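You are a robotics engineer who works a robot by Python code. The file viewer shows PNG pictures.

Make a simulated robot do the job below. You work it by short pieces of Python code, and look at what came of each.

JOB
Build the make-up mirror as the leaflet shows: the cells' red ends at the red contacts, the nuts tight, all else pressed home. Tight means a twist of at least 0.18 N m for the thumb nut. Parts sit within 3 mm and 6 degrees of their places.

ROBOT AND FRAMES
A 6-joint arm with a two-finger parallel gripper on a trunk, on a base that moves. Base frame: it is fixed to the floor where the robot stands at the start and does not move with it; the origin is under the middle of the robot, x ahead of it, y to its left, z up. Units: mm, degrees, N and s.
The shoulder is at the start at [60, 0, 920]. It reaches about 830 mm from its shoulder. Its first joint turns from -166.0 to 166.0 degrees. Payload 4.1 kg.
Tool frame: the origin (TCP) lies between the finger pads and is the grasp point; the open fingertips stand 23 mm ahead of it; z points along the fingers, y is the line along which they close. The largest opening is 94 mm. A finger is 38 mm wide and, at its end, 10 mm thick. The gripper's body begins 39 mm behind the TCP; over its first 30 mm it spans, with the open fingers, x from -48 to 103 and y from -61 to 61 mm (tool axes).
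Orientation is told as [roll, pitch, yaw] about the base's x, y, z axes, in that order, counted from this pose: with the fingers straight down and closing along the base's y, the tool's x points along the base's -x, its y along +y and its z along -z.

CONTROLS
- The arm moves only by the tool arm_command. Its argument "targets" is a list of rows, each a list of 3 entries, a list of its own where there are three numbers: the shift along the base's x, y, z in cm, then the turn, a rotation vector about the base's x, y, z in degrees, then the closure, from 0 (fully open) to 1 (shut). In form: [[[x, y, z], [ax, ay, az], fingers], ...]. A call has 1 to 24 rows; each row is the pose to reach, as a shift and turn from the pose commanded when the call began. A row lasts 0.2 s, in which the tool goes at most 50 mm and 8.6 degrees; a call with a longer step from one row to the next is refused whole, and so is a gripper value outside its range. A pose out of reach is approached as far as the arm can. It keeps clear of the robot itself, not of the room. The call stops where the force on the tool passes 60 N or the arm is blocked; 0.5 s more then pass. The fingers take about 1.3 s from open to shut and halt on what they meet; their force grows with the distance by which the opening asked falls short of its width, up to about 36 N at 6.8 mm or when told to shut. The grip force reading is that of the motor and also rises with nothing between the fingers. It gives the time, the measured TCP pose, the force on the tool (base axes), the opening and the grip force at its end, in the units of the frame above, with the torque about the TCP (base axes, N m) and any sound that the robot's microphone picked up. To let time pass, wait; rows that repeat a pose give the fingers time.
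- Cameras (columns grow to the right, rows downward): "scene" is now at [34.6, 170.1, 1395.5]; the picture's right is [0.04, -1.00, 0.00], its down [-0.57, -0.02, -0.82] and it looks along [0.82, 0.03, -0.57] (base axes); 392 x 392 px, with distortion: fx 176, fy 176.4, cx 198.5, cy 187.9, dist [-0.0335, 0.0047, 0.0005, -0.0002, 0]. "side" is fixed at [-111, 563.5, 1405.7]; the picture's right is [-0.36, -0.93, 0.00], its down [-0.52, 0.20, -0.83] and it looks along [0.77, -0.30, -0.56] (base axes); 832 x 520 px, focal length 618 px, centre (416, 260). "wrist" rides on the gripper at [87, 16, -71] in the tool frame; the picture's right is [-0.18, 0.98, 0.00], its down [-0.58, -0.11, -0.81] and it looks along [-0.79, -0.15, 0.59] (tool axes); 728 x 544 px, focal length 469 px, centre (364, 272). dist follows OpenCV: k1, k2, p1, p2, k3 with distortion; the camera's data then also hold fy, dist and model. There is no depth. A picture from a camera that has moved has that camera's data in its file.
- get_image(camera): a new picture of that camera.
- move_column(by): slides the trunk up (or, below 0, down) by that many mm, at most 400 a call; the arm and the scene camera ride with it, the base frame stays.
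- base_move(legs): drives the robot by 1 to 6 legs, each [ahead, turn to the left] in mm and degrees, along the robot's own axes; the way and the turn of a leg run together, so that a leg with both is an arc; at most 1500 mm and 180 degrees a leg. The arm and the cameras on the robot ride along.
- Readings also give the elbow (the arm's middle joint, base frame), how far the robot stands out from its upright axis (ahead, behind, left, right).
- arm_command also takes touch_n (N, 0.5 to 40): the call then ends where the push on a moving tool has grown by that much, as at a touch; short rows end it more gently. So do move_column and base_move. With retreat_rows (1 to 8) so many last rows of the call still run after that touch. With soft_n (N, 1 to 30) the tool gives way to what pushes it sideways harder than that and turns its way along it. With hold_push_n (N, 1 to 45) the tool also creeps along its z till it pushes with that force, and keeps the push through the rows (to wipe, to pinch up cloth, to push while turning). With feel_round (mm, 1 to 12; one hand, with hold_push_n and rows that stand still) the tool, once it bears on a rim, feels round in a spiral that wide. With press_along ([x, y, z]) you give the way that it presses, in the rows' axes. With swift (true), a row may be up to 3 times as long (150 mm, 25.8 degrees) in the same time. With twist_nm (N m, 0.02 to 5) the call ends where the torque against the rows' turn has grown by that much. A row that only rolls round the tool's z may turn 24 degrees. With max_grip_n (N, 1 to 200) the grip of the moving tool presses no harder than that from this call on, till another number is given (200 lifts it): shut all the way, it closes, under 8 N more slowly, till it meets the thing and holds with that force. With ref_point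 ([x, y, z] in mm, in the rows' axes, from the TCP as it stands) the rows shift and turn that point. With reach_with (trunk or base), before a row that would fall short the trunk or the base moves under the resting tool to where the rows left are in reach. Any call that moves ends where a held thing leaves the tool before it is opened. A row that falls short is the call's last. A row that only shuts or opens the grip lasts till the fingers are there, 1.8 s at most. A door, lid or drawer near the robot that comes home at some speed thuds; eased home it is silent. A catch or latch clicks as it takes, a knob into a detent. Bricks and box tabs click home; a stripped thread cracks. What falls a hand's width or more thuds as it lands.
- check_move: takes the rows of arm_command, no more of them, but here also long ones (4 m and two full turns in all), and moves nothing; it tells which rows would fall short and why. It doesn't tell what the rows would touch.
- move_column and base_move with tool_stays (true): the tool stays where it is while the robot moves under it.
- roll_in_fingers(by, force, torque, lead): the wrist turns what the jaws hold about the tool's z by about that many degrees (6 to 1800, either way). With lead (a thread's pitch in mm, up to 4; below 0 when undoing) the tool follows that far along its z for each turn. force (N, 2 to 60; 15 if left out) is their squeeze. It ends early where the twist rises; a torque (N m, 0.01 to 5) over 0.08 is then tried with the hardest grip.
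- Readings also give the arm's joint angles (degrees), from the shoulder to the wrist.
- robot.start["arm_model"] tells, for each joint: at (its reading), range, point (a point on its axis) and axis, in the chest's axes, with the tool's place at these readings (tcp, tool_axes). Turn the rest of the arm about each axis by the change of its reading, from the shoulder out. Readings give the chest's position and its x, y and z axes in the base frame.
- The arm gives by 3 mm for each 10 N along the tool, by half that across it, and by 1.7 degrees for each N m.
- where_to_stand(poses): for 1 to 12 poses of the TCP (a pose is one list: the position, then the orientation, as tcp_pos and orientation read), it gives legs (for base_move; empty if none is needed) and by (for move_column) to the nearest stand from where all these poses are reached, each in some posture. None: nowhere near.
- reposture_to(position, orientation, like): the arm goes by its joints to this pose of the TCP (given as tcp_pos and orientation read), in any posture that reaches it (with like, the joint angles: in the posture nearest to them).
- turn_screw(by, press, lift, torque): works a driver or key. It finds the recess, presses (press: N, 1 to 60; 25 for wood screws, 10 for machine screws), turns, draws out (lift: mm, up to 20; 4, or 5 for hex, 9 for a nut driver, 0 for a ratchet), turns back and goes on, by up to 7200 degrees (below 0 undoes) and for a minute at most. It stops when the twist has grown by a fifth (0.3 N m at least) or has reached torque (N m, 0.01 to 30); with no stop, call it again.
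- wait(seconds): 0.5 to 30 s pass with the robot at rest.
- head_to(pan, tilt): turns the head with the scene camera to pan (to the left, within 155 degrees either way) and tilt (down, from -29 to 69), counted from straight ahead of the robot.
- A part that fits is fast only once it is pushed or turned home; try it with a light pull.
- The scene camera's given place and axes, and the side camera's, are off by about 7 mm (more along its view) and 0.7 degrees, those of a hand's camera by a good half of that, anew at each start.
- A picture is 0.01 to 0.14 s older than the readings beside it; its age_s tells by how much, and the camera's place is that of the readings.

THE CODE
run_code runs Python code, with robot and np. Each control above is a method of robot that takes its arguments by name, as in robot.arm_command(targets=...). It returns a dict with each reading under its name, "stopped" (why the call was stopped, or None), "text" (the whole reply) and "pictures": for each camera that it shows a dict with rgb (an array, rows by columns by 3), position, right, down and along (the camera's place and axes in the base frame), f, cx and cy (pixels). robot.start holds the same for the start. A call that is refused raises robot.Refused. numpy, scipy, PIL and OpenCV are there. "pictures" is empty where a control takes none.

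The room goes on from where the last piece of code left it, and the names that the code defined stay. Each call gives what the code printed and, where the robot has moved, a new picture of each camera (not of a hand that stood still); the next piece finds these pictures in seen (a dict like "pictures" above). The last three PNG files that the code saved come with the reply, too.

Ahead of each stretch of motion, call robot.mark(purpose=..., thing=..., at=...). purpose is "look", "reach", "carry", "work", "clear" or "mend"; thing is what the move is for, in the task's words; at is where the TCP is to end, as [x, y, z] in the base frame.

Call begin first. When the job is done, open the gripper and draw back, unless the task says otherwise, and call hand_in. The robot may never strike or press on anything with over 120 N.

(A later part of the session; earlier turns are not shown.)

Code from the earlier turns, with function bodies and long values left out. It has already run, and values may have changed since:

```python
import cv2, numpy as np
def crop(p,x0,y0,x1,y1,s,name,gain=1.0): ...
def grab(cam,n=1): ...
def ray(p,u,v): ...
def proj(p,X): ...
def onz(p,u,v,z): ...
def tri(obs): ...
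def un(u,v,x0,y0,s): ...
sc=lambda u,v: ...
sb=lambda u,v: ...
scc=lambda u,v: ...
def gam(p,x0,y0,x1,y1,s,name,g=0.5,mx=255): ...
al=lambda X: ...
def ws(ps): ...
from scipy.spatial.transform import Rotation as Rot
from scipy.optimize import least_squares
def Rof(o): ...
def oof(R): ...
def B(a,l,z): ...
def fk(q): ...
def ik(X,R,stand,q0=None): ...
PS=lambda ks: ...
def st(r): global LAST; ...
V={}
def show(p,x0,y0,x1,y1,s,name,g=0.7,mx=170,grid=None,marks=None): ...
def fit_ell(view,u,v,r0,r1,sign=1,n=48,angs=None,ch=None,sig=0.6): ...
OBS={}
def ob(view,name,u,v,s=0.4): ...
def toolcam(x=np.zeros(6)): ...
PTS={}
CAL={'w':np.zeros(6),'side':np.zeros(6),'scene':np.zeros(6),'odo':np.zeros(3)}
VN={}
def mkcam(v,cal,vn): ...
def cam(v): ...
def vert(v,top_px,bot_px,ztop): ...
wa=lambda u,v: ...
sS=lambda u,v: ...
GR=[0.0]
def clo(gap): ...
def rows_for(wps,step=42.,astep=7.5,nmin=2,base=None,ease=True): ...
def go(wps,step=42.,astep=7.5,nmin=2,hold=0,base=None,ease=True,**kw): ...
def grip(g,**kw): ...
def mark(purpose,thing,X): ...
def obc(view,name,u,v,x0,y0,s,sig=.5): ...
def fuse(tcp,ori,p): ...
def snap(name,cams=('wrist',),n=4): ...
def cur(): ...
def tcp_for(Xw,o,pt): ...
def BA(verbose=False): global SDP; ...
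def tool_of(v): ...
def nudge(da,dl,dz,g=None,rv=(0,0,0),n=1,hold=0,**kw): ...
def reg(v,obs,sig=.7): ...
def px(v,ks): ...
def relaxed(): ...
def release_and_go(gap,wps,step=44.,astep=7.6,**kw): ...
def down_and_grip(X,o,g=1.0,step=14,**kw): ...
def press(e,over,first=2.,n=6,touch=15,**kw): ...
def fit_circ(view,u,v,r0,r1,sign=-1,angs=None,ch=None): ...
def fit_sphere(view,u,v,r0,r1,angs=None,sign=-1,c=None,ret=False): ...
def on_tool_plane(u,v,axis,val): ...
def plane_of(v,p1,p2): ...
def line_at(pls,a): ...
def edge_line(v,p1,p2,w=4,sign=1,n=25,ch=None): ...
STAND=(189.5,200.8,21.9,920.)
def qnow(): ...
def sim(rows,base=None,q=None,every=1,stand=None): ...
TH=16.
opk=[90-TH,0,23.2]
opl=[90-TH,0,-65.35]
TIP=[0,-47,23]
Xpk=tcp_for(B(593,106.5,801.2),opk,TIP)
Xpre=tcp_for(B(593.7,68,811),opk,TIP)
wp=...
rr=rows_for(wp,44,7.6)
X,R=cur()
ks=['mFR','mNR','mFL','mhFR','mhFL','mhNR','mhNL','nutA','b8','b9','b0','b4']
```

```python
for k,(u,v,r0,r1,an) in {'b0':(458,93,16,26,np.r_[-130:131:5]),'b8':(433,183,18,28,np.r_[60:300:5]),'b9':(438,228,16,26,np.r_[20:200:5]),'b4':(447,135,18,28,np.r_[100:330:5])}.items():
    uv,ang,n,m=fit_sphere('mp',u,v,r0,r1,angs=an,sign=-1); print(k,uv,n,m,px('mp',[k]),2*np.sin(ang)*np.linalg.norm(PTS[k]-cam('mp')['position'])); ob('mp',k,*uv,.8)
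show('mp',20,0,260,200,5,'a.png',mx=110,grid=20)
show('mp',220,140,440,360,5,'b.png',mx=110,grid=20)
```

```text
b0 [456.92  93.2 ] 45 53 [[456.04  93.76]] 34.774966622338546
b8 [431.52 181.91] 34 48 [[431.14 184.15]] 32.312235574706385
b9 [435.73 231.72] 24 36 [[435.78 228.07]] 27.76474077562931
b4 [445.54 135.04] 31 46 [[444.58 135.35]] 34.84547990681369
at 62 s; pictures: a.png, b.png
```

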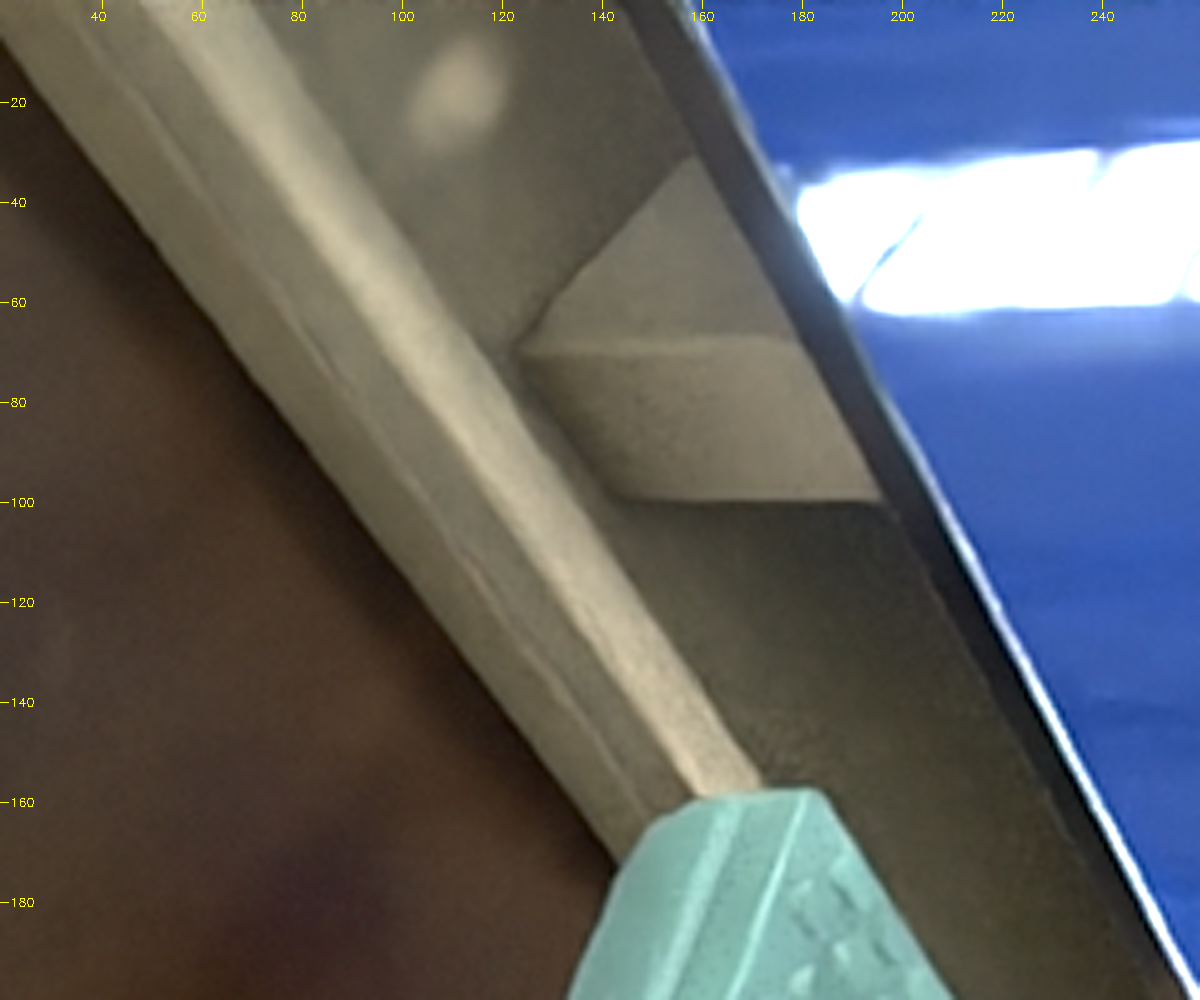

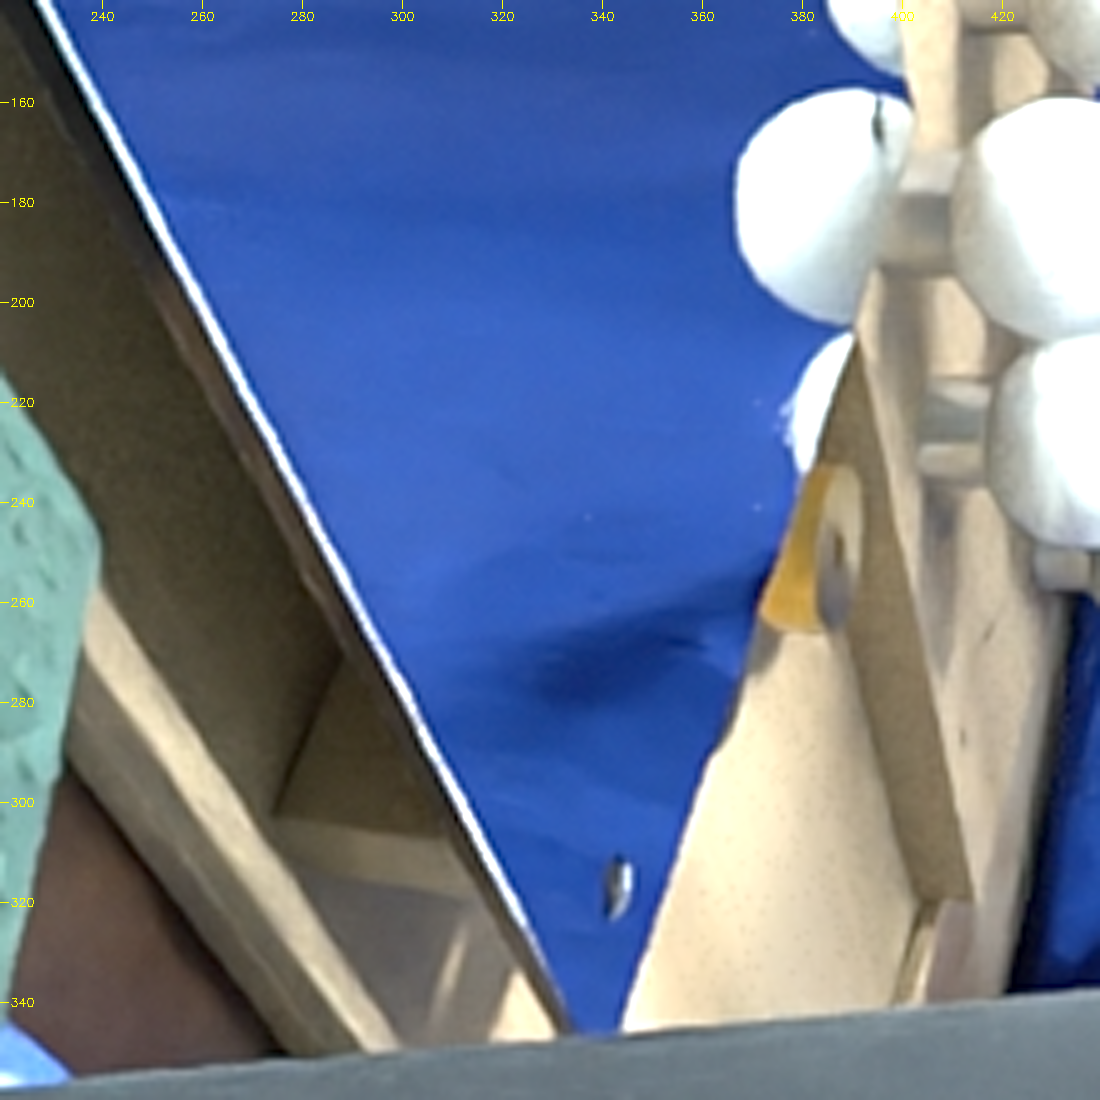

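```python
del OBS[('mp','b8')],OBS[('mp','b9')]
obc('mp','mhFR',618,886,220,140,5,.6); obc('mp','mhFL',877,118,220,140,5,.7); obc('mp','nutB',838,551,220,140,5,.8); ob('mp','nutA',399.7,95,.8)
BA(); print(VN['mp'])
for k in ['mhFR','mhNR','mhNL','mhFL','mFL','mFR','mNR','mNL','nutA','nutB']: print(k,al(PTS[k]),SDP[k])
ua=lambda u,v:un(u,v,20,0,5); ub=lambda u,v:un(u,v,220,140,5)
topm=plane_of('mp',ua(683,3),ub(572,1025)); botm=plane_of('mp',ua(619,3),ub(556,1028))
topw=plane_of('w1',un(1228,3,440,0,4.5),un(1007,630,440,0,4.5)); tops=plane_of('s_side',*edge_line('s_side',(373,306),(467,368),2.5,sign=0))
for a in(575,612,700): print(a,'top',line_at([topm,topw],a),line_at([topm,tops],a),line_at([topm,topw,tops],a))
def at_l(pl,a,l): n,o=pl; p=B(a,l,0); return (n@(o-p))/n[2]
rin=plane_of('mp',ua(250,3),ub(402,1045)); rout=plane_of('mp',ua(147,3),ub(366,1050)); rbot=plane_of('mp',ua(2,45),ub(283,1055))
rinw=plane_of('w1',un(1108,5,440,0,4.5),un(938,575,440,0,4.5)); routw=plane_of('w1',un(1078,5,440,0,4.5),un(910,575,440,0,4.5)); rbw=plane_of('w1',un(1040,5,440,0,4.5),un(887,575,440,0,4.5))
for a in(575,612): print(a,'rim in',line_at([rin,rinw],a),'out',line_at([rout,routw],a),'foot',line_at([rbot,rbw],a))
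l_=line_at([topm,topw,tops],593)[1]; print('under',at_l(botm,593,l_),'top',at_l(topm,593,l_))
print('rail',al(onz(cam('mp'),*ua(512,350),785.5)),al(onz(cam('mp'),*ua(622,499),785.5)),al(onz(cam('mp'),*ua(887,503),807)))
X,R=tool_of('mp'); print('tip',al(X+R@[0,-45.8,23]),on_tool_plane(183,158,0,18.6))
```

```text
cost 47.4 w [ 0.55 -1.59 -1.12  0.15  0.2   0.32] sd [0.35 0.17 0.44 0.06 0.08 0.06] planes {'top': 810.6, 'mir': 810.15, 'cell': 792.88, 'chock': 790.32, 'sil': 799.49, 'clip': 795.65, 'stud': 825.3, 'bed': 788.4, 'bulb': 826.47, 'green': 813.16, 'nut': 798.94, 'sock': 791.64} [0.55 0.47 0.75 0.79 0.62 0.61 0.63 0.69 0.51 0.87 0.49 0.83]
  c3t rms 0.63 [-0.06  0.43  0.51  0.    0.   -0.01] [('k2lf', [1.9, -0.3])]
[-0.13  0.05 -0.31 -0.    0.01 -0.  ]
mhFR [709.48 102.91 810.15] [0.46 0.37 0.47]
mhNR [531.5   98.69 810.15] [0.97 0.85 0.48]
mhNL [528.35 214.75 810.15] [0.92 0.75 0.48]
mhFL [706.18 219.54 810.14] [0.6  0.62 0.48]
mFL [719.89 233.4  810.15] [0.91 0.47 0.48]
mFR [724.47  88.82 810.15] [0.59 0.47 0.48]
mNR [516.26  84.   810.15] [1.42 1.24 0.48]
mNL [513.17 229.45 810.15] [1.27 1.04 0.48]
nutA [697.08 282.28 798.94] [0.55 0.4  0.5 ]
nutB [774.88 201.53 798.94] [0.72 0.63 0.5 ]
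575 top [575.    84.93 809.51] [575.    84.47 809.93] [575.    84.55 809.97]
612 top [612.    86.24 808.98] [612.    85.31 809.83] [612.    85.46 809.94]
700 top [700.    89.37 807.72] [700.    87.29 809.62] [700.    87.63 809.84]
575 rim in [575.    76.1  795.32] out [575.    73.47 793.01] foot [575.    70.81 786.43]
612 rim in [612.    78.3  793.85] out [612.    74.78 792.71] foot [612.    74.07 783.14]
under 806.6892213506159 top 809.7768612801872
rail [561.16  85.99 785.5 ] [571.07  87.09 785.5 ] [569.1   83.75 807.  ]
tip [592.57  67.32 810.05] [ 18.6  -46.12  22.26]
at 62 s; pictures: none, as the robot has not moved
```

```python
LAST['fused']=tool_of('mp'); TIPa=[0,-46.1,23]
wp=[(tcp_for(B(593.3,79,804.7),opk,TIPa),opk,None),(tcp_for(B(593.1,87,803.5),opk,TIPa),opk,None),(tcp_for(B(593,97,802.4),opk,TIPa),opk,None),(tcp_for(B(592.8,105.5,801.2),opk,TIPa),opk,None)]
r=go(wp,step=5,touch_n=4)
snap('mi',('wrist','side'),4)
X,R=cur(); print('tip',al(X+R@TIPa))
ks=['mhFR','mhFL','b0','b4','nutA']; print(px('mi',ks))
show('mi',20,0,480,380,2.6,'a.png',mx=110,grid=20,marks=px('mi',ks))
```

```text
{'stopped': None, 'time_s': 64.0, 'tcp_pos': [514.4, 313.2, 850.6], 'orientation': [74.0, 0.1, 23.3], 'ft_force': [0.1, -1.0, -1.1], 'ft_torque': [-0.02, 0.03, -0.02], 'finger_gap': 92.0, 'grip_force': 0.6}
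   ["joints allow a turn about the tool's z of: [240.0, -100.0]"]
   al [594.27  97.7  850.6 ] q [33.0, 25.1, 0.0, 129.2, 52.4, 89.3, -69.1]
tip [593.99 107.3  800.01]
[[335.85 390.27]
 [395.01 206.88]
 [461.01 120.83]
 [448.98 167.93]
 [399.68 128.3 ]]
at 64 s; pictures: scene, wrist, side, a.png
```

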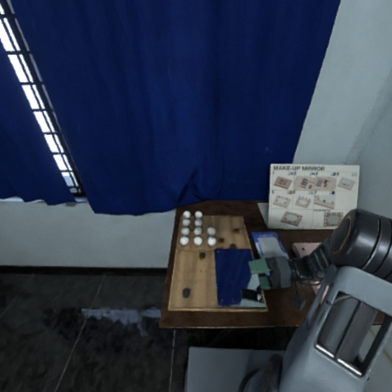

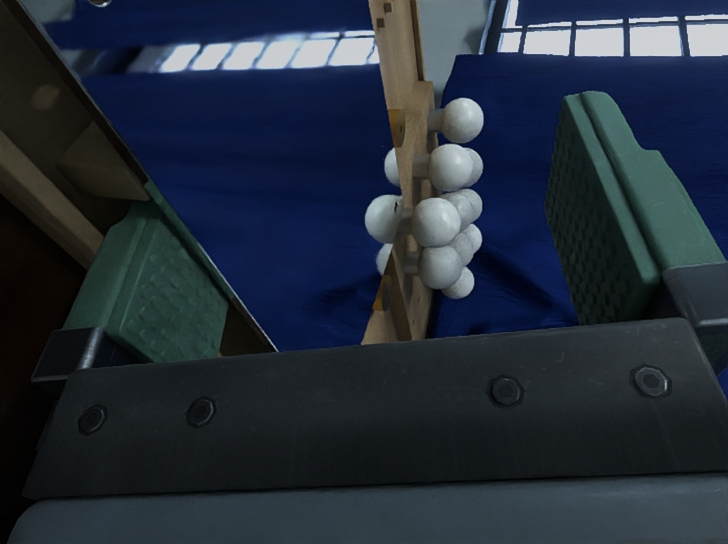

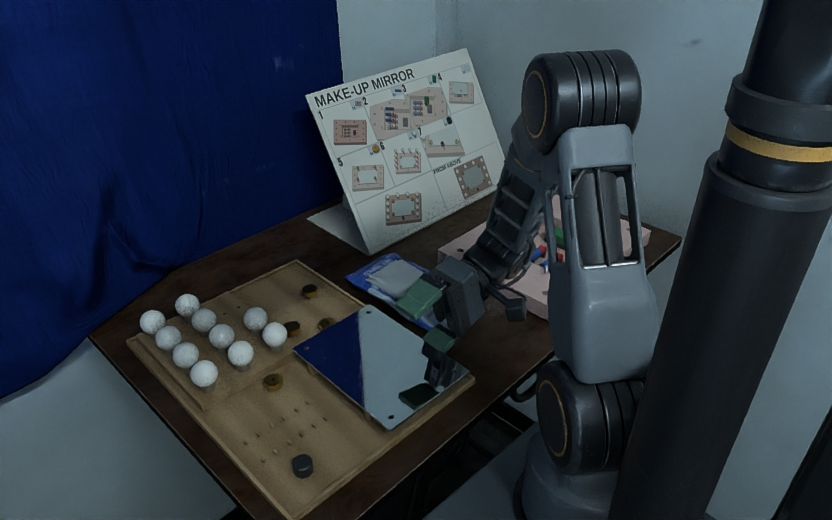

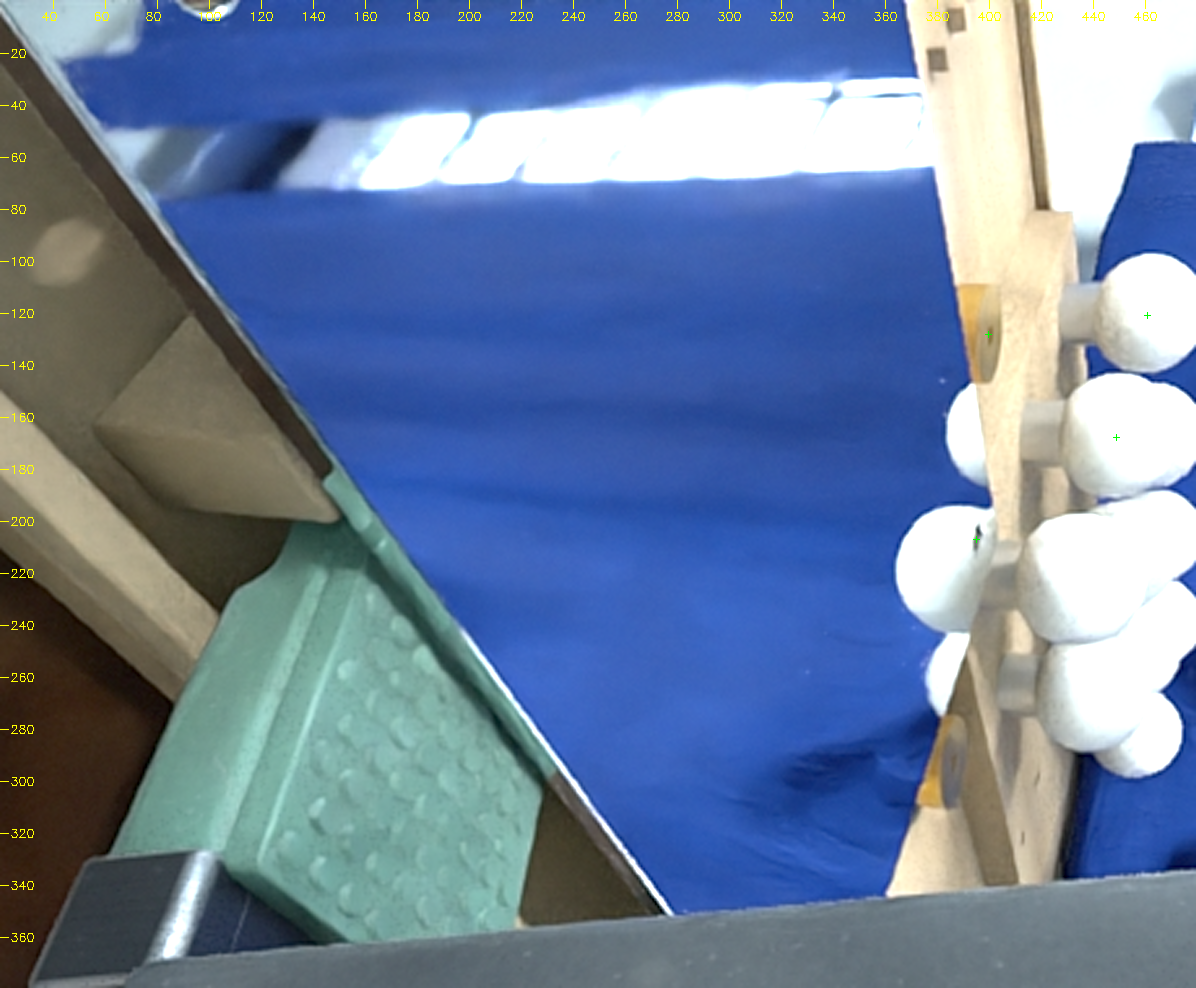

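```python
mark('carry','mirror',B(575,-238,860))
rows=[[(B(0,-4*(i+1)/8,0)/10).tolist(),[0,0,0],(i+1)/8] for i in range(8)]
rows+=[rows[-1]]*3
rows+=[[(B(0,-4,z)/10).tolist(),[0,0,0],1.0] for z in(4,11,18,22)]
r=robot.arm_command(targets=rows); GR[0]=1.; st(r)
snap('mg',('wrist','side'),8)
show('mg',260,0,460,380,3,'a.png',mx=110,grid=20)
show('mg_side',270,240,490,430,6,'b.png',mx=130,grid=20)
```

```text
{'stopped': None, 'time_s': 69.0, 'tcp_pos': [515.8, 309.5, 872.4], 'orientation': [74.3, -0.3, 23.3], 'ft_force': [0.1, 0.4, -3.1], 'ft_torque': [-0.26, -0.03, -0.02], 'finger_gap': 3.9, 'grip_force': 36.3}
   ["joints allow a turn about the tool's z of: [230.0, -100.0]"]
   al [594.18  93.74 872.4 ] q [33.7, 21.7, 0.0, 129.0, 52.0, 91.9, -66.8]
at 69 s; pictures: scene, wrist, side, a.png, b.png
```

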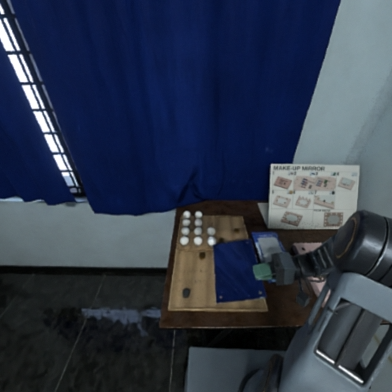

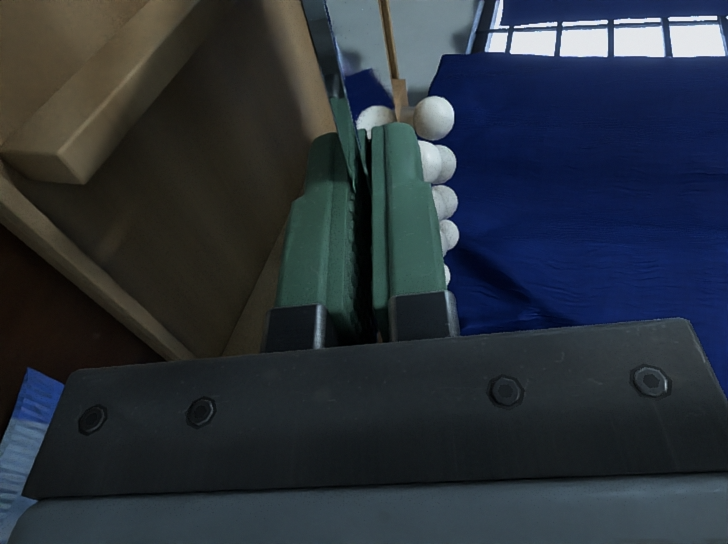

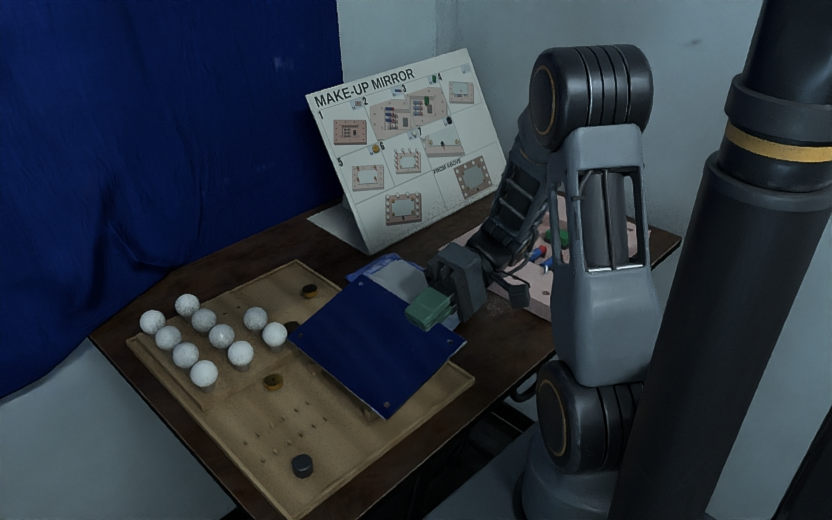

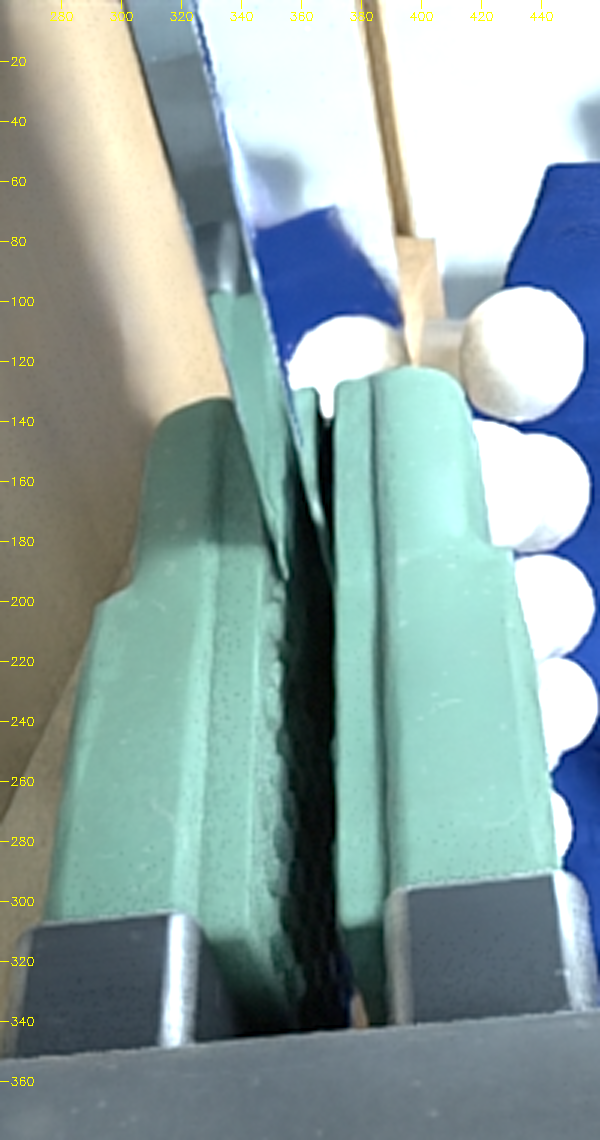

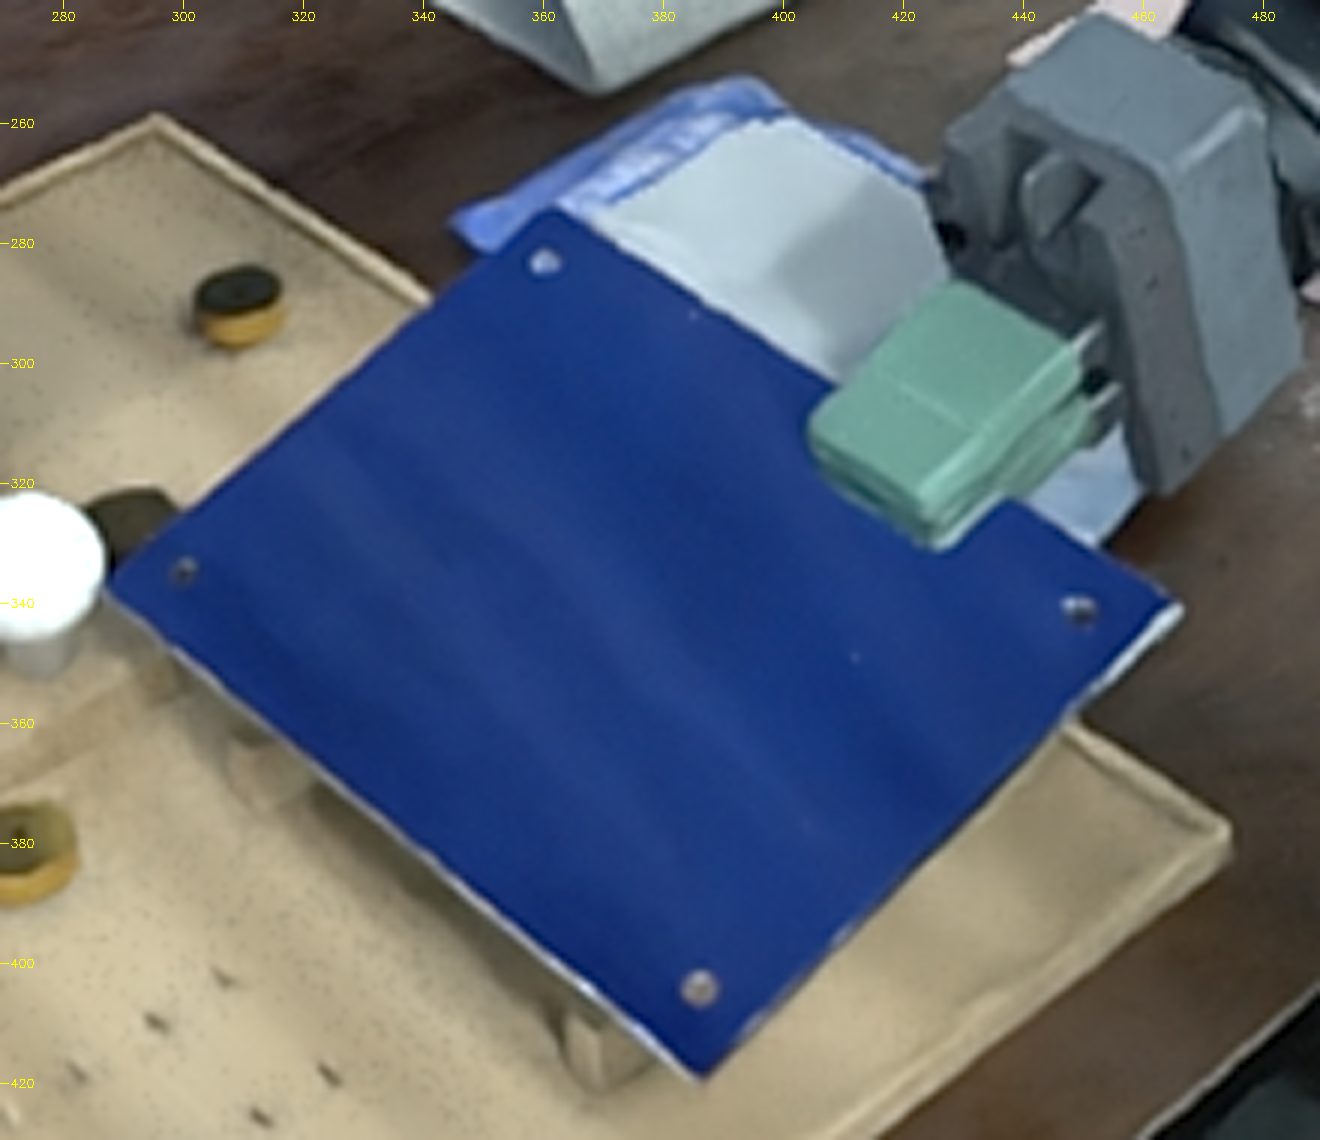

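```python
def blob(view,u,v,r=3.6,ch=(1,0,0)):
    g=V[view]['f32']@np.array(ch,np.float32); yy,xx=np.mgrid[:g.shape[0],:g.shape[1]]
    for it in range(3):
        d=np.hypot(xx-u,yy-v); bg=np.median(g[(d>r+1)&(d<r+3)]); w=np.clip(np.abs(g-bg)/max(6,np.abs(g-bg)[d<r].max()*.35),0,1)**2*(d<r+.8)
        u,v=(w*xx).sum()/w.sum(),(w*yy).sum()/w.sum()
    return np.array([u,v])
# mirror model in its own frame: X along long side (+a at the start), Y across (+l at start), Z up; origin on top face
Mc=np.mean([PTS[k] for k in('mhFR','mhNR','mhNL','mhFL')],0)
ex=(PTS['mhFR']+PTS['mhFL']-PTS['mhNR']-PTS['mhNL']); ex[2]=0; ex/=np.linalg.norm(ex); MR0=np.array([ex,np.cross([0,0,1],ex),[0,0,1]]).T
for k in('mhFR','mhNR','mhNL','mhFL','mFL','mFR','mNR','mNL'): print(k,MR0.T@(PTS[k]-Mc))
print(al(Mc),np.degrees(np.arctan2(ex[1],ex[0])))
for k,(u,v) in {'mhFR':(545,262),'mhNR':(1079,610),'mhNL':(700,988),'mhFL':(184,571)}.items(): print(k,un(u,v,270,240,6),blob('mg_side',*un(u,v,270,240,6)))
for a,b,sg in(((380,2),(394.5,118),0),((324.5,2),(360,150),0),((302.5,2),(337,130),0)): print(edge_line('mg',a,b,2.5,sign=sg))
show('mg',290,0,420,150,8,'a.png',mx=200,grid=10)
```

```text
mhFR [ 89.16 -58.34   0.  ]
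mhNR [-88.88 -58.05   0.  ]
mhNL [-89.09  58.05   0.  ]
mhFL [88.81 58.34 -0.  ]
mFL [102.87  71.84   0.  ]
mFR [103.78 -72.8    0.  ]
mNR [-104.49  -72.35    0.  ]
mNL [-103.89   73.13    0.  ]
[618.88 158.97 810.15] 23.45211209699029
mhFR (360.4166666666667, 283.25) [360.29 283.18]
mhNR (449.41666666666663, 341.25) [449.03 340.55]
mhNL (386.25, 404.25) [386.26 404.24]
mhFL (300.25, 334.75) [300.11 334.46]
(array([379.96,   2.  ]), array([395.86, 117.83]))
(array([325.66,   1.72]), array([359.45, 150.13]))
(array([300.11,   2.64]), array([336.46, 130.15]))
at 69 s; pictures: a.png
```

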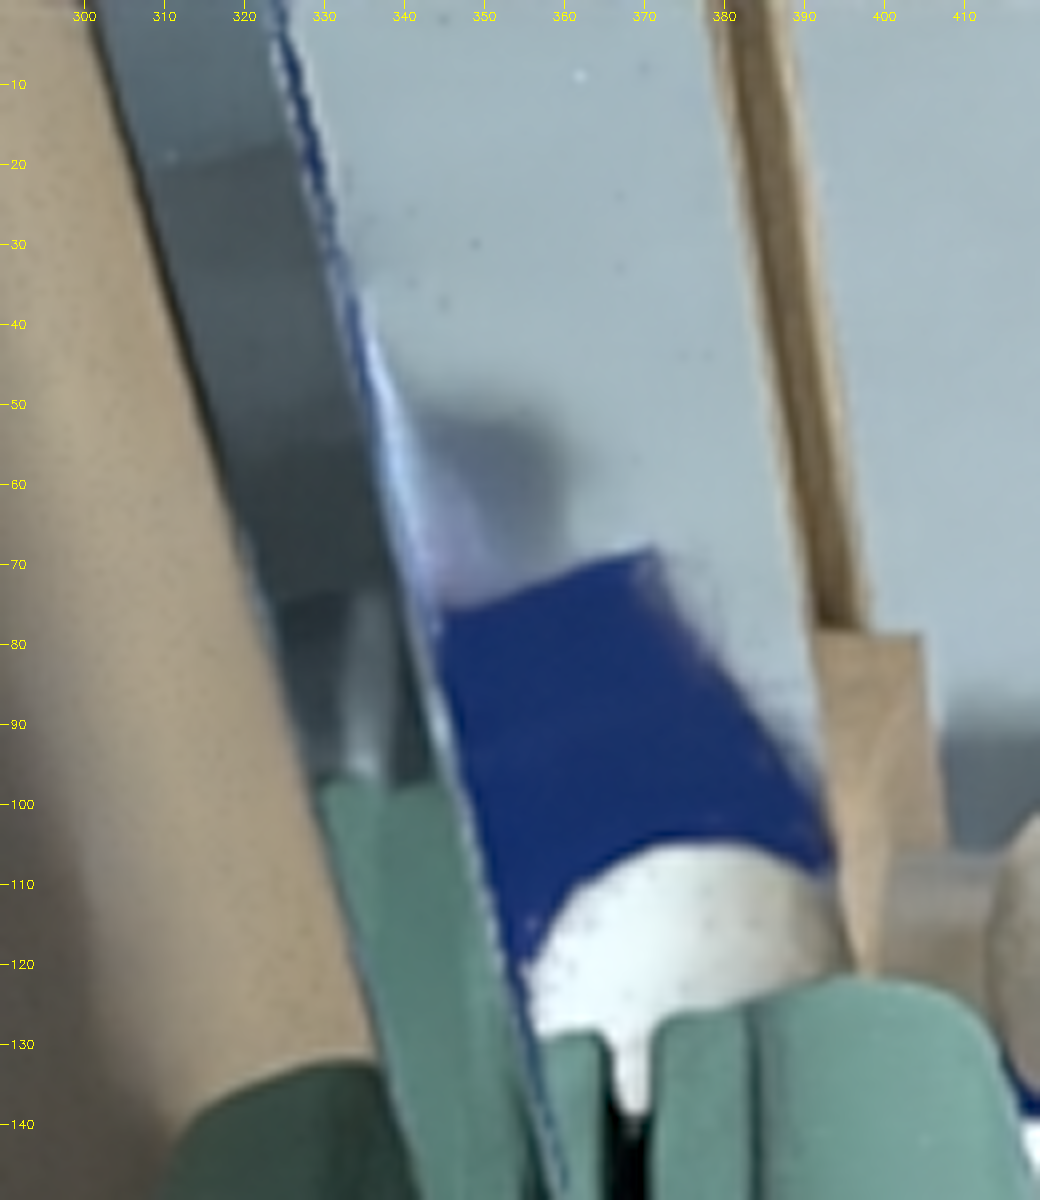

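```python
MH={'mhFR':[89,-58.2,0],'mhNR':[-89,-58.2,0],'mhNL':[-89,58.2,0],'mhFL':[89,58.2,0]}
MW,ML=72.6,103.8
RM0=np.array([[-1,0,0],[0,0,1],[0,1,0]],float).T   # columns: mirror X,Y,Z in the tool frame
def mpose(x): return x[:3],Rot.from_rotvec(np.radians(x[3:6])).as_matrix()@RM0
def linedist(c,P1,P2,pix):
    a,b=proj(c,[P1,P2]); t=(b-a)/np.linalg.norm(b-a); n=np.array([t[1],-t[0]]); return (np.array(pix)-a)@n
def fit_mirror(wv,holes,lines,x0,prior=None,free_tool=True):
    X,R=tool_of(wv); tcm=toolcam(CAL['w']); cs=cam('s_side')
    def f(x):
        t,Rm=mpose(x); Pm=lambda p:t+Rm@np.array(p,float); r=[]
        for k,uv in holes.items(): r.append((proj(cs,X+x[6:9]+R@Pm(np.array(MH[k])-[0,0,.4]))[0]-uv)/.3)
        for (yy,zz),pix in lines: r.append(linedist(tcm,Pm([-60,yy,zz]),Pm([0,yy,zz]),pix)/.7)
        r.append([(Pm([-26,-MW+11,-2])[1])/.3]); r.append(x[6:9]/.5)
        if prior is not None: r.append((x[:6]-prior[0])/prior[1])
        return np.concatenate(r)
    s=least_squares(f,np.r_[x0[:6],0,0,0]); sd=np.sqrt(np.diag(np.linalg.inv(s.jac.T@s.jac)))
    print('x',s.x,'\nsd',sd,'\nres',s.fun.round(1)); return s.x
reg('mg',[('b0',fit_sphere('mg',434,118,16,26,angs=np.r_[-130:131:5])[0])],.5)
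holes={'mhFR':(360.35,283.2),'mhNR':(449.3,341.0),'mhNL':(386.26,404.24),'mhFL':(300.15,334.6)}
lines=[((MW,0),[(378,0),(396.5,121.5)]),((-MW,0),[(324.3,0),(359.6,149)]),((-MW,-4),[(300.7,0),(336.7,131)])]
XM=fit_mirror('mg',holes,lines,np.array([-26,2,73,0,0,0.]))
t,Rm=mpose(XM)
for k in MH: print(k,t+Rm@MH[k])
print('near edge mid',t+Rm@[-26,-MW,0])
```

```text
reg mg [-0.1  -0.02 -0.21 -0.01  0.    0.  ] res [[-0.1, -0.1]]
x [-27.59   1.77  76.71   0.07  -0.18   0.18   0.12  -0.28   0.1 ] 
sd [0.65 0.15 0.51 0.12 0.12 0.14 0.5  0.48 0.47] 
res [ 0.9 -0.3  1.2  0.3 -1.3 -1.  -1.1  1.4  0.4 -0.2 -1.6 -2.2  2.3  1.  -0.2  0.2 -0.6  0.2]
mhFR [-116.4     1.57   18.23]
mhNR [61.59  2.13 18.79]
mhNL [ 61.23   1.98 135.19]
mhFL [-116.77    1.42  134.63]
near edge mid [-1.36  1.95  4.19]
at 69 s; pictures: none, as the robot has not moved
```

```python
FM={'hL1':(-90,135),'hL2':(-30,135),'hL3':(30,135),'hL4':(90,135),'hF2':(90,45),'hF3':(90,-45),'hR4':(90,-135),'hR3':(30,-135),'hR2':(-30,-135),'hR1':(-90,-135),'sNL':(-58,89),'sNR':(-58,-89),'sFL':(58,89)}
def fit_frame():
    ks=[k for k in FM if k in PTS]
    def f(x):
        c,s=np.cos(np.radians(x[2])),np.sin(np.radians(x[2])); M=np.array([[c,-s],[s,c]])
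        return np.concatenate([(x[:2]+x[3]*M@FM[k]-PTS[k][:2])/SDP[k][:2] for k in ks]+[[(x[3]-1)/.01]])
    s=least_squares(f,[700,0,24.6,1]); print('frame',s.x,al(np.r_[s.x[:2],0]),'scale',round(s.x[3],4)); return s.x
FP=fit_frame()
def F(p,q,z):
    c,s=np.cos(np.radians(FP[2])),np.sin(np.radians(FP[2])); return np.array([FP[0]+FP[3]*(c*p-s*q),FP[1]+FP[3]*(s*p+c*q),z])
def pq(X):
    c,s=np.cos(np.radians(FP[2])),np.sin(np.radians(FP[2])); d=np.array(X[:2])-FP[:2]; return np.array([(c*d[0]+s*d[1])/FP[3],(-s*d[0]+c*d[1])/FP[3],X[2]])
for k in list(FM)+['shaft','wNL','wFL','wNR','fNL','fFL']: print(k,pq(PTS[k]),end='; ')
print()
def mirror_tool_pose(XM,zc,dp=-.4,th=16.):
    t,Rm=mpose(XM)
    Rw=Rot.from_euler('z',FP[2]-90,degrees=True).as_matrix()@Rot.from_euler('x',-th,degrees=True).as_matrix()
    R=Rw@Rm.T; c=t+Rm@[0,58.2,-2]
    return F(58+dp,0,zc)-R@c,R
Xh,Rh=mirror_tool_pose(XM,825.3+12); print(al(Xh),oof(Rh))
LAST['fused']=tool_of('mg'); X,R=cur()
wpm=[(X+B(-8,-22,22),None,None),(B(582,-55,908),[74,0,-10],None),(B(575,-195,903),[74,0,-56],None),(Xh,Rh,None)]
rr=rows_for(wpm,26,5.2); print(len(rr)); sim(rr,every=3)
t,Rm=mpose(XM); cs_=[t+Rm@[sx*ML,sy*MW,-4] for sx in(1,-1) for sy in(1,-1)]
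for s,rv,g in rr[::2]:
    Xr=X+10*np.array(s);Rr=Rot.from_rotvec(np.radians(rv)).as_matrix()@R; print([al(Xr+Rr@c).round(0).tolist() for c in cs_])
print(robot.check_move(targets=rr)['text'])
```

```text
frame [700.96   0.66  24.79   1.  ] [ 650.17 -261.97    0.  ] scale 1.0036
hL1 [-90.13 134.76 810.6 ]; hL2 [-30.72 134.33 810.59]; hL3 [ 28.86 134.12 810.59]; hL4 [ 88.46 133.95 810.6 ]; hF2 [ 96.02  44.79 810.6 ]; hF3 [ 95.66 -44.78 810.59]; hR4 [  87.2 -134.2  810.6]; hR3 [  27.74 -134.15  810.6 ]; hR2 [ -31.87 -133.97  810.6 ]; hR1 [ -91.33 -134.31  810.59]; sNL [-58.87  88.97 825.3 ]; sNR [-59.81 -87.92 825.3 ]; sFL [ 55.45  88.68 825.3 ]; shaft [-98.65   1.03 820.35]; wNL [-62.57  78.64 810.6 ]; wFL [ 60.6   78.03 810.6 ]; wNR [-62.61 -77.93 810.61]; fNL [-119.21  157.85  810.6 ]; fFL [117.97 158.64 810.59]; 
[ 576.97 -238.17  874.55] [ 74.07  -0.12 -64.98]
23
0 [590.  85. 883.] [ 35.  20. 129.  51.  94. -66.] err 0.0 minz 818 minl 32 maxa 639
3 [580.  37. 901.] [ 44.  19. 126.  48.  98. -64.] err 0.0 minz 836 minl -8 maxa 626
6 [581. -15. 907.] [ 53.  18. 125.  53.  96. -61.] err 0.0 minz 842 minl -53 maxa 618
9 [582. -63. 908.] [ 61.  18. 125.  59.  92. -58.] err 0.0 minz 843 minl -110 maxa 619
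12 [ 579. -103.  908.] [ 67.  18. 125.  66.  88. -56.] err 0.0 minz 843 minl -155 maxa 621
15 [ 577. -141.  906.] [ 71.  18. 126.  73.  82. -54.] err 0.0 minz 841 minl -194 maxa 620
18 [ 575. -182.  904.] [ 74.  18. 126.  81.  77. -53.] err 0.0 minz 839 minl -234 maxa 618
21 [ 577. -230.  881.] [ 75.  23. 124.  90.  71. -56.] err 0.0 minz 816 minl -280 maxa 617
22 [ 577. -238.  875.] [ 75.  25. 123.  91.  70. -56.] err 0.0 minz 810 minl -287 maxa 617
[[719.0, 231.0, 841.0], [722.0, 91.0, 880.0], [511.0, 227.0, 840.0], [514.0, 87.0, 879.0]]
[[713.0, 197.0, 856.0], [713.0, 57.0, 896.0], [505.0, 198.0, 856.0], [505.0, 58.0, 895.0]]
[[729.0, 144.0, 861.0], [710.0, 6.0, 901.0], [523.0, 172.0, 861.0], [504.0, 34.0, 900.0]]
[[751.0, 78.0, 864.0], [706.0, -54.0, 903.0], [555.0, 145.0, 864.0], [510.0, 13.0, 904.0]]
[[767.0, 10.0, 864.0], [697.0, -111.0, 905.0], [588.0, 114.0, 865.0], [518.0, -7.0, 905.0]]
[[773.0, -49.0, 864.0], [685.0, -157.0, 905.0], [612.0, 82.0, 865.0], [524.0, -26.0, 905.0]]
[[773.0, -105.0, 864.0], [669.0, -199.0, 904.0], [635.0, 49.0, 864.0], [531.0, -44.0, 905.0]]
[[769.0, -161.0, 863.0], [651.0, -236.0, 903.0], [656.0, 14.0, 864.0], [539.0, -62.0, 904.0]]
[[760.0, -216.0, 862.0], [632.0, -272.0, 902.0], [676.0, -26.0, 862.0], [548.0, -82.0, 903.0]]
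[[748.0, -270.0, 860.0], [613.0, -307.0, 901.0], [693.0, -70.0, 861.0], [558.0, -107.0, 901.0]]
[[734.0, -327.0, 850.0], [596.0, -345.0, 890.0], [708.0, -121.0, 850.0], [569.0, -139.0, 890.0]]
[[726.0, -362.0, 831.0], [587.0, -369.0, 871.0], [716.0, -155.0, 831.0], [577.0, -162.0, 871.0]]
every row is in reach
at 69 s; pictures: scene, wrist, side
```

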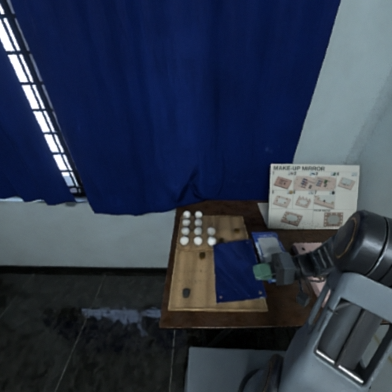

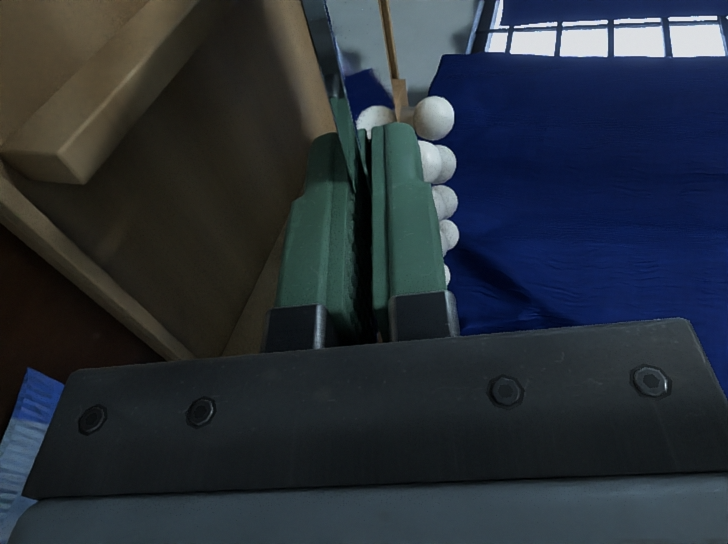

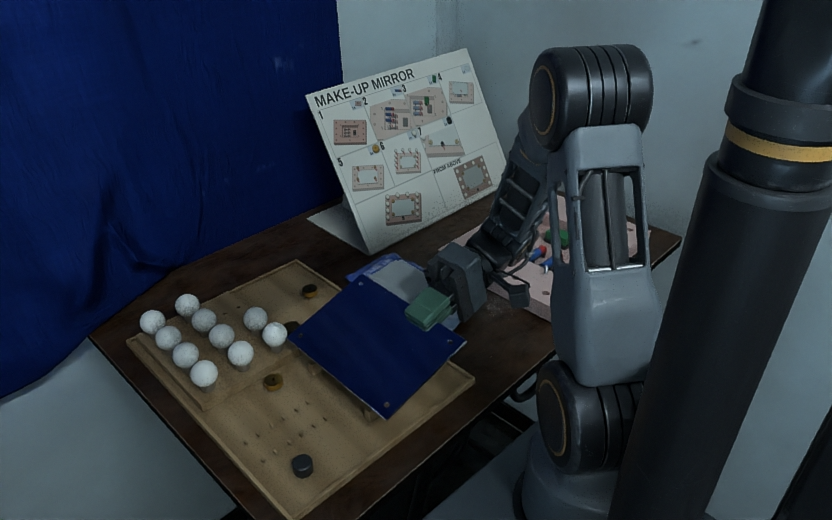

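```python
FM['hF2']=(98,45);FM['hF3']=(98,-45)
FP=fit_frame()
for k in list(FM)+['shaft','wNL','wFL','wNR']: print(k,pq(PTS[k])[:2],end='; ')
print()
Xh,Rh=mirror_tool_pose(XM,825.3+12); print(al(Xh),oof(Rh))
wpm[-1]=(Xh,Rh,None)
mark('carry','mirror',mirror_tool_pose(XM,819)[0])
r=go(wpm,26,5.2)
snap('mh',('wrist','side'),8)
STUD={'sFL':F(58,89,825.3),'sFR':F(58,-89,825.3),'sNL':F(-58,89,825.3),'sNR':F(-58,-89,825.3)}
X,R=tool_of('mh'); t,Rm=mpose(XM)
cs=cam('s_side'); hp=proj(cs,[X+R@(t+Rm@MH[k]) for k in MH]); print(hp)
show('mh_side',450,160,600,290,8,'a.png',mx=130,grid=10,marks=np.vstack([hp,proj(cs,list(STUD.values()))]))
show('mh',100,0,460,380,3,'b.png',mx=130,grid=20,marks=np.vstack([proj(cam('mh'),list(STUD.values())),px('mh',['shaft','hR2','hR3','hR4','hF3','hR1','sil1','sil2','sil3'])]))
```

```text
frame [699.47   0.17  24.58   1.  ] [ 648.6  -261.87    0.  ] scale 0.9976
hL1 [-89.61 135.05]; hL2 [-29.84 134.84]; hL3 [ 30.1  134.86]; hL4 [ 90.06 134.9 ]; hF2 [98.   45.24]; hF3 [ 97.96 -44.87]; hR4 [  89.78 -134.86]; hR3 [  29.96 -135.03]; hR2 [ -30.   -135.07]; hR1 [ -89.82 -135.63]; sNL [-57.98  89.11]; sNR [-58.28 -88.84]; sFL [57.02 89.24]; shaft [-97.68   0.49]; wNL [-61.67  78.7 ]; wFL [62.24 78.55]; wNR [-61.14 -78.81]; 
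[ 575.15 -237.81  874.55] [ 74.07  -0.12 -65.19]
{'stopped': None, 'time_s': 74.3, 'tcp_pos': [624.2, -5.1, 873.1], 'orientation': [74.0, 0.2, -65.4], 'ft_force': [-0.3, 0.6, -2.3], 'ft_torque': [-0.02, 0.24, 0.01], 'finger_gap': 3.9, 'grip_force': 35.8}
   ["joints allow a turn about the tool's z of: [220.0, -110.0]"]
   al [ 576.84 -238.56  873.1 ] q [75.1, 24.8, 0.0, 123.0, 91.5, 70.0, -56.1]
[[604.26 203.58]
 [546.91 241.21]
 [491.09 233.2 ]
 [549.41 198.93]]
at 74 s; pictures: scene, wrist, side, a.png, b.png
```

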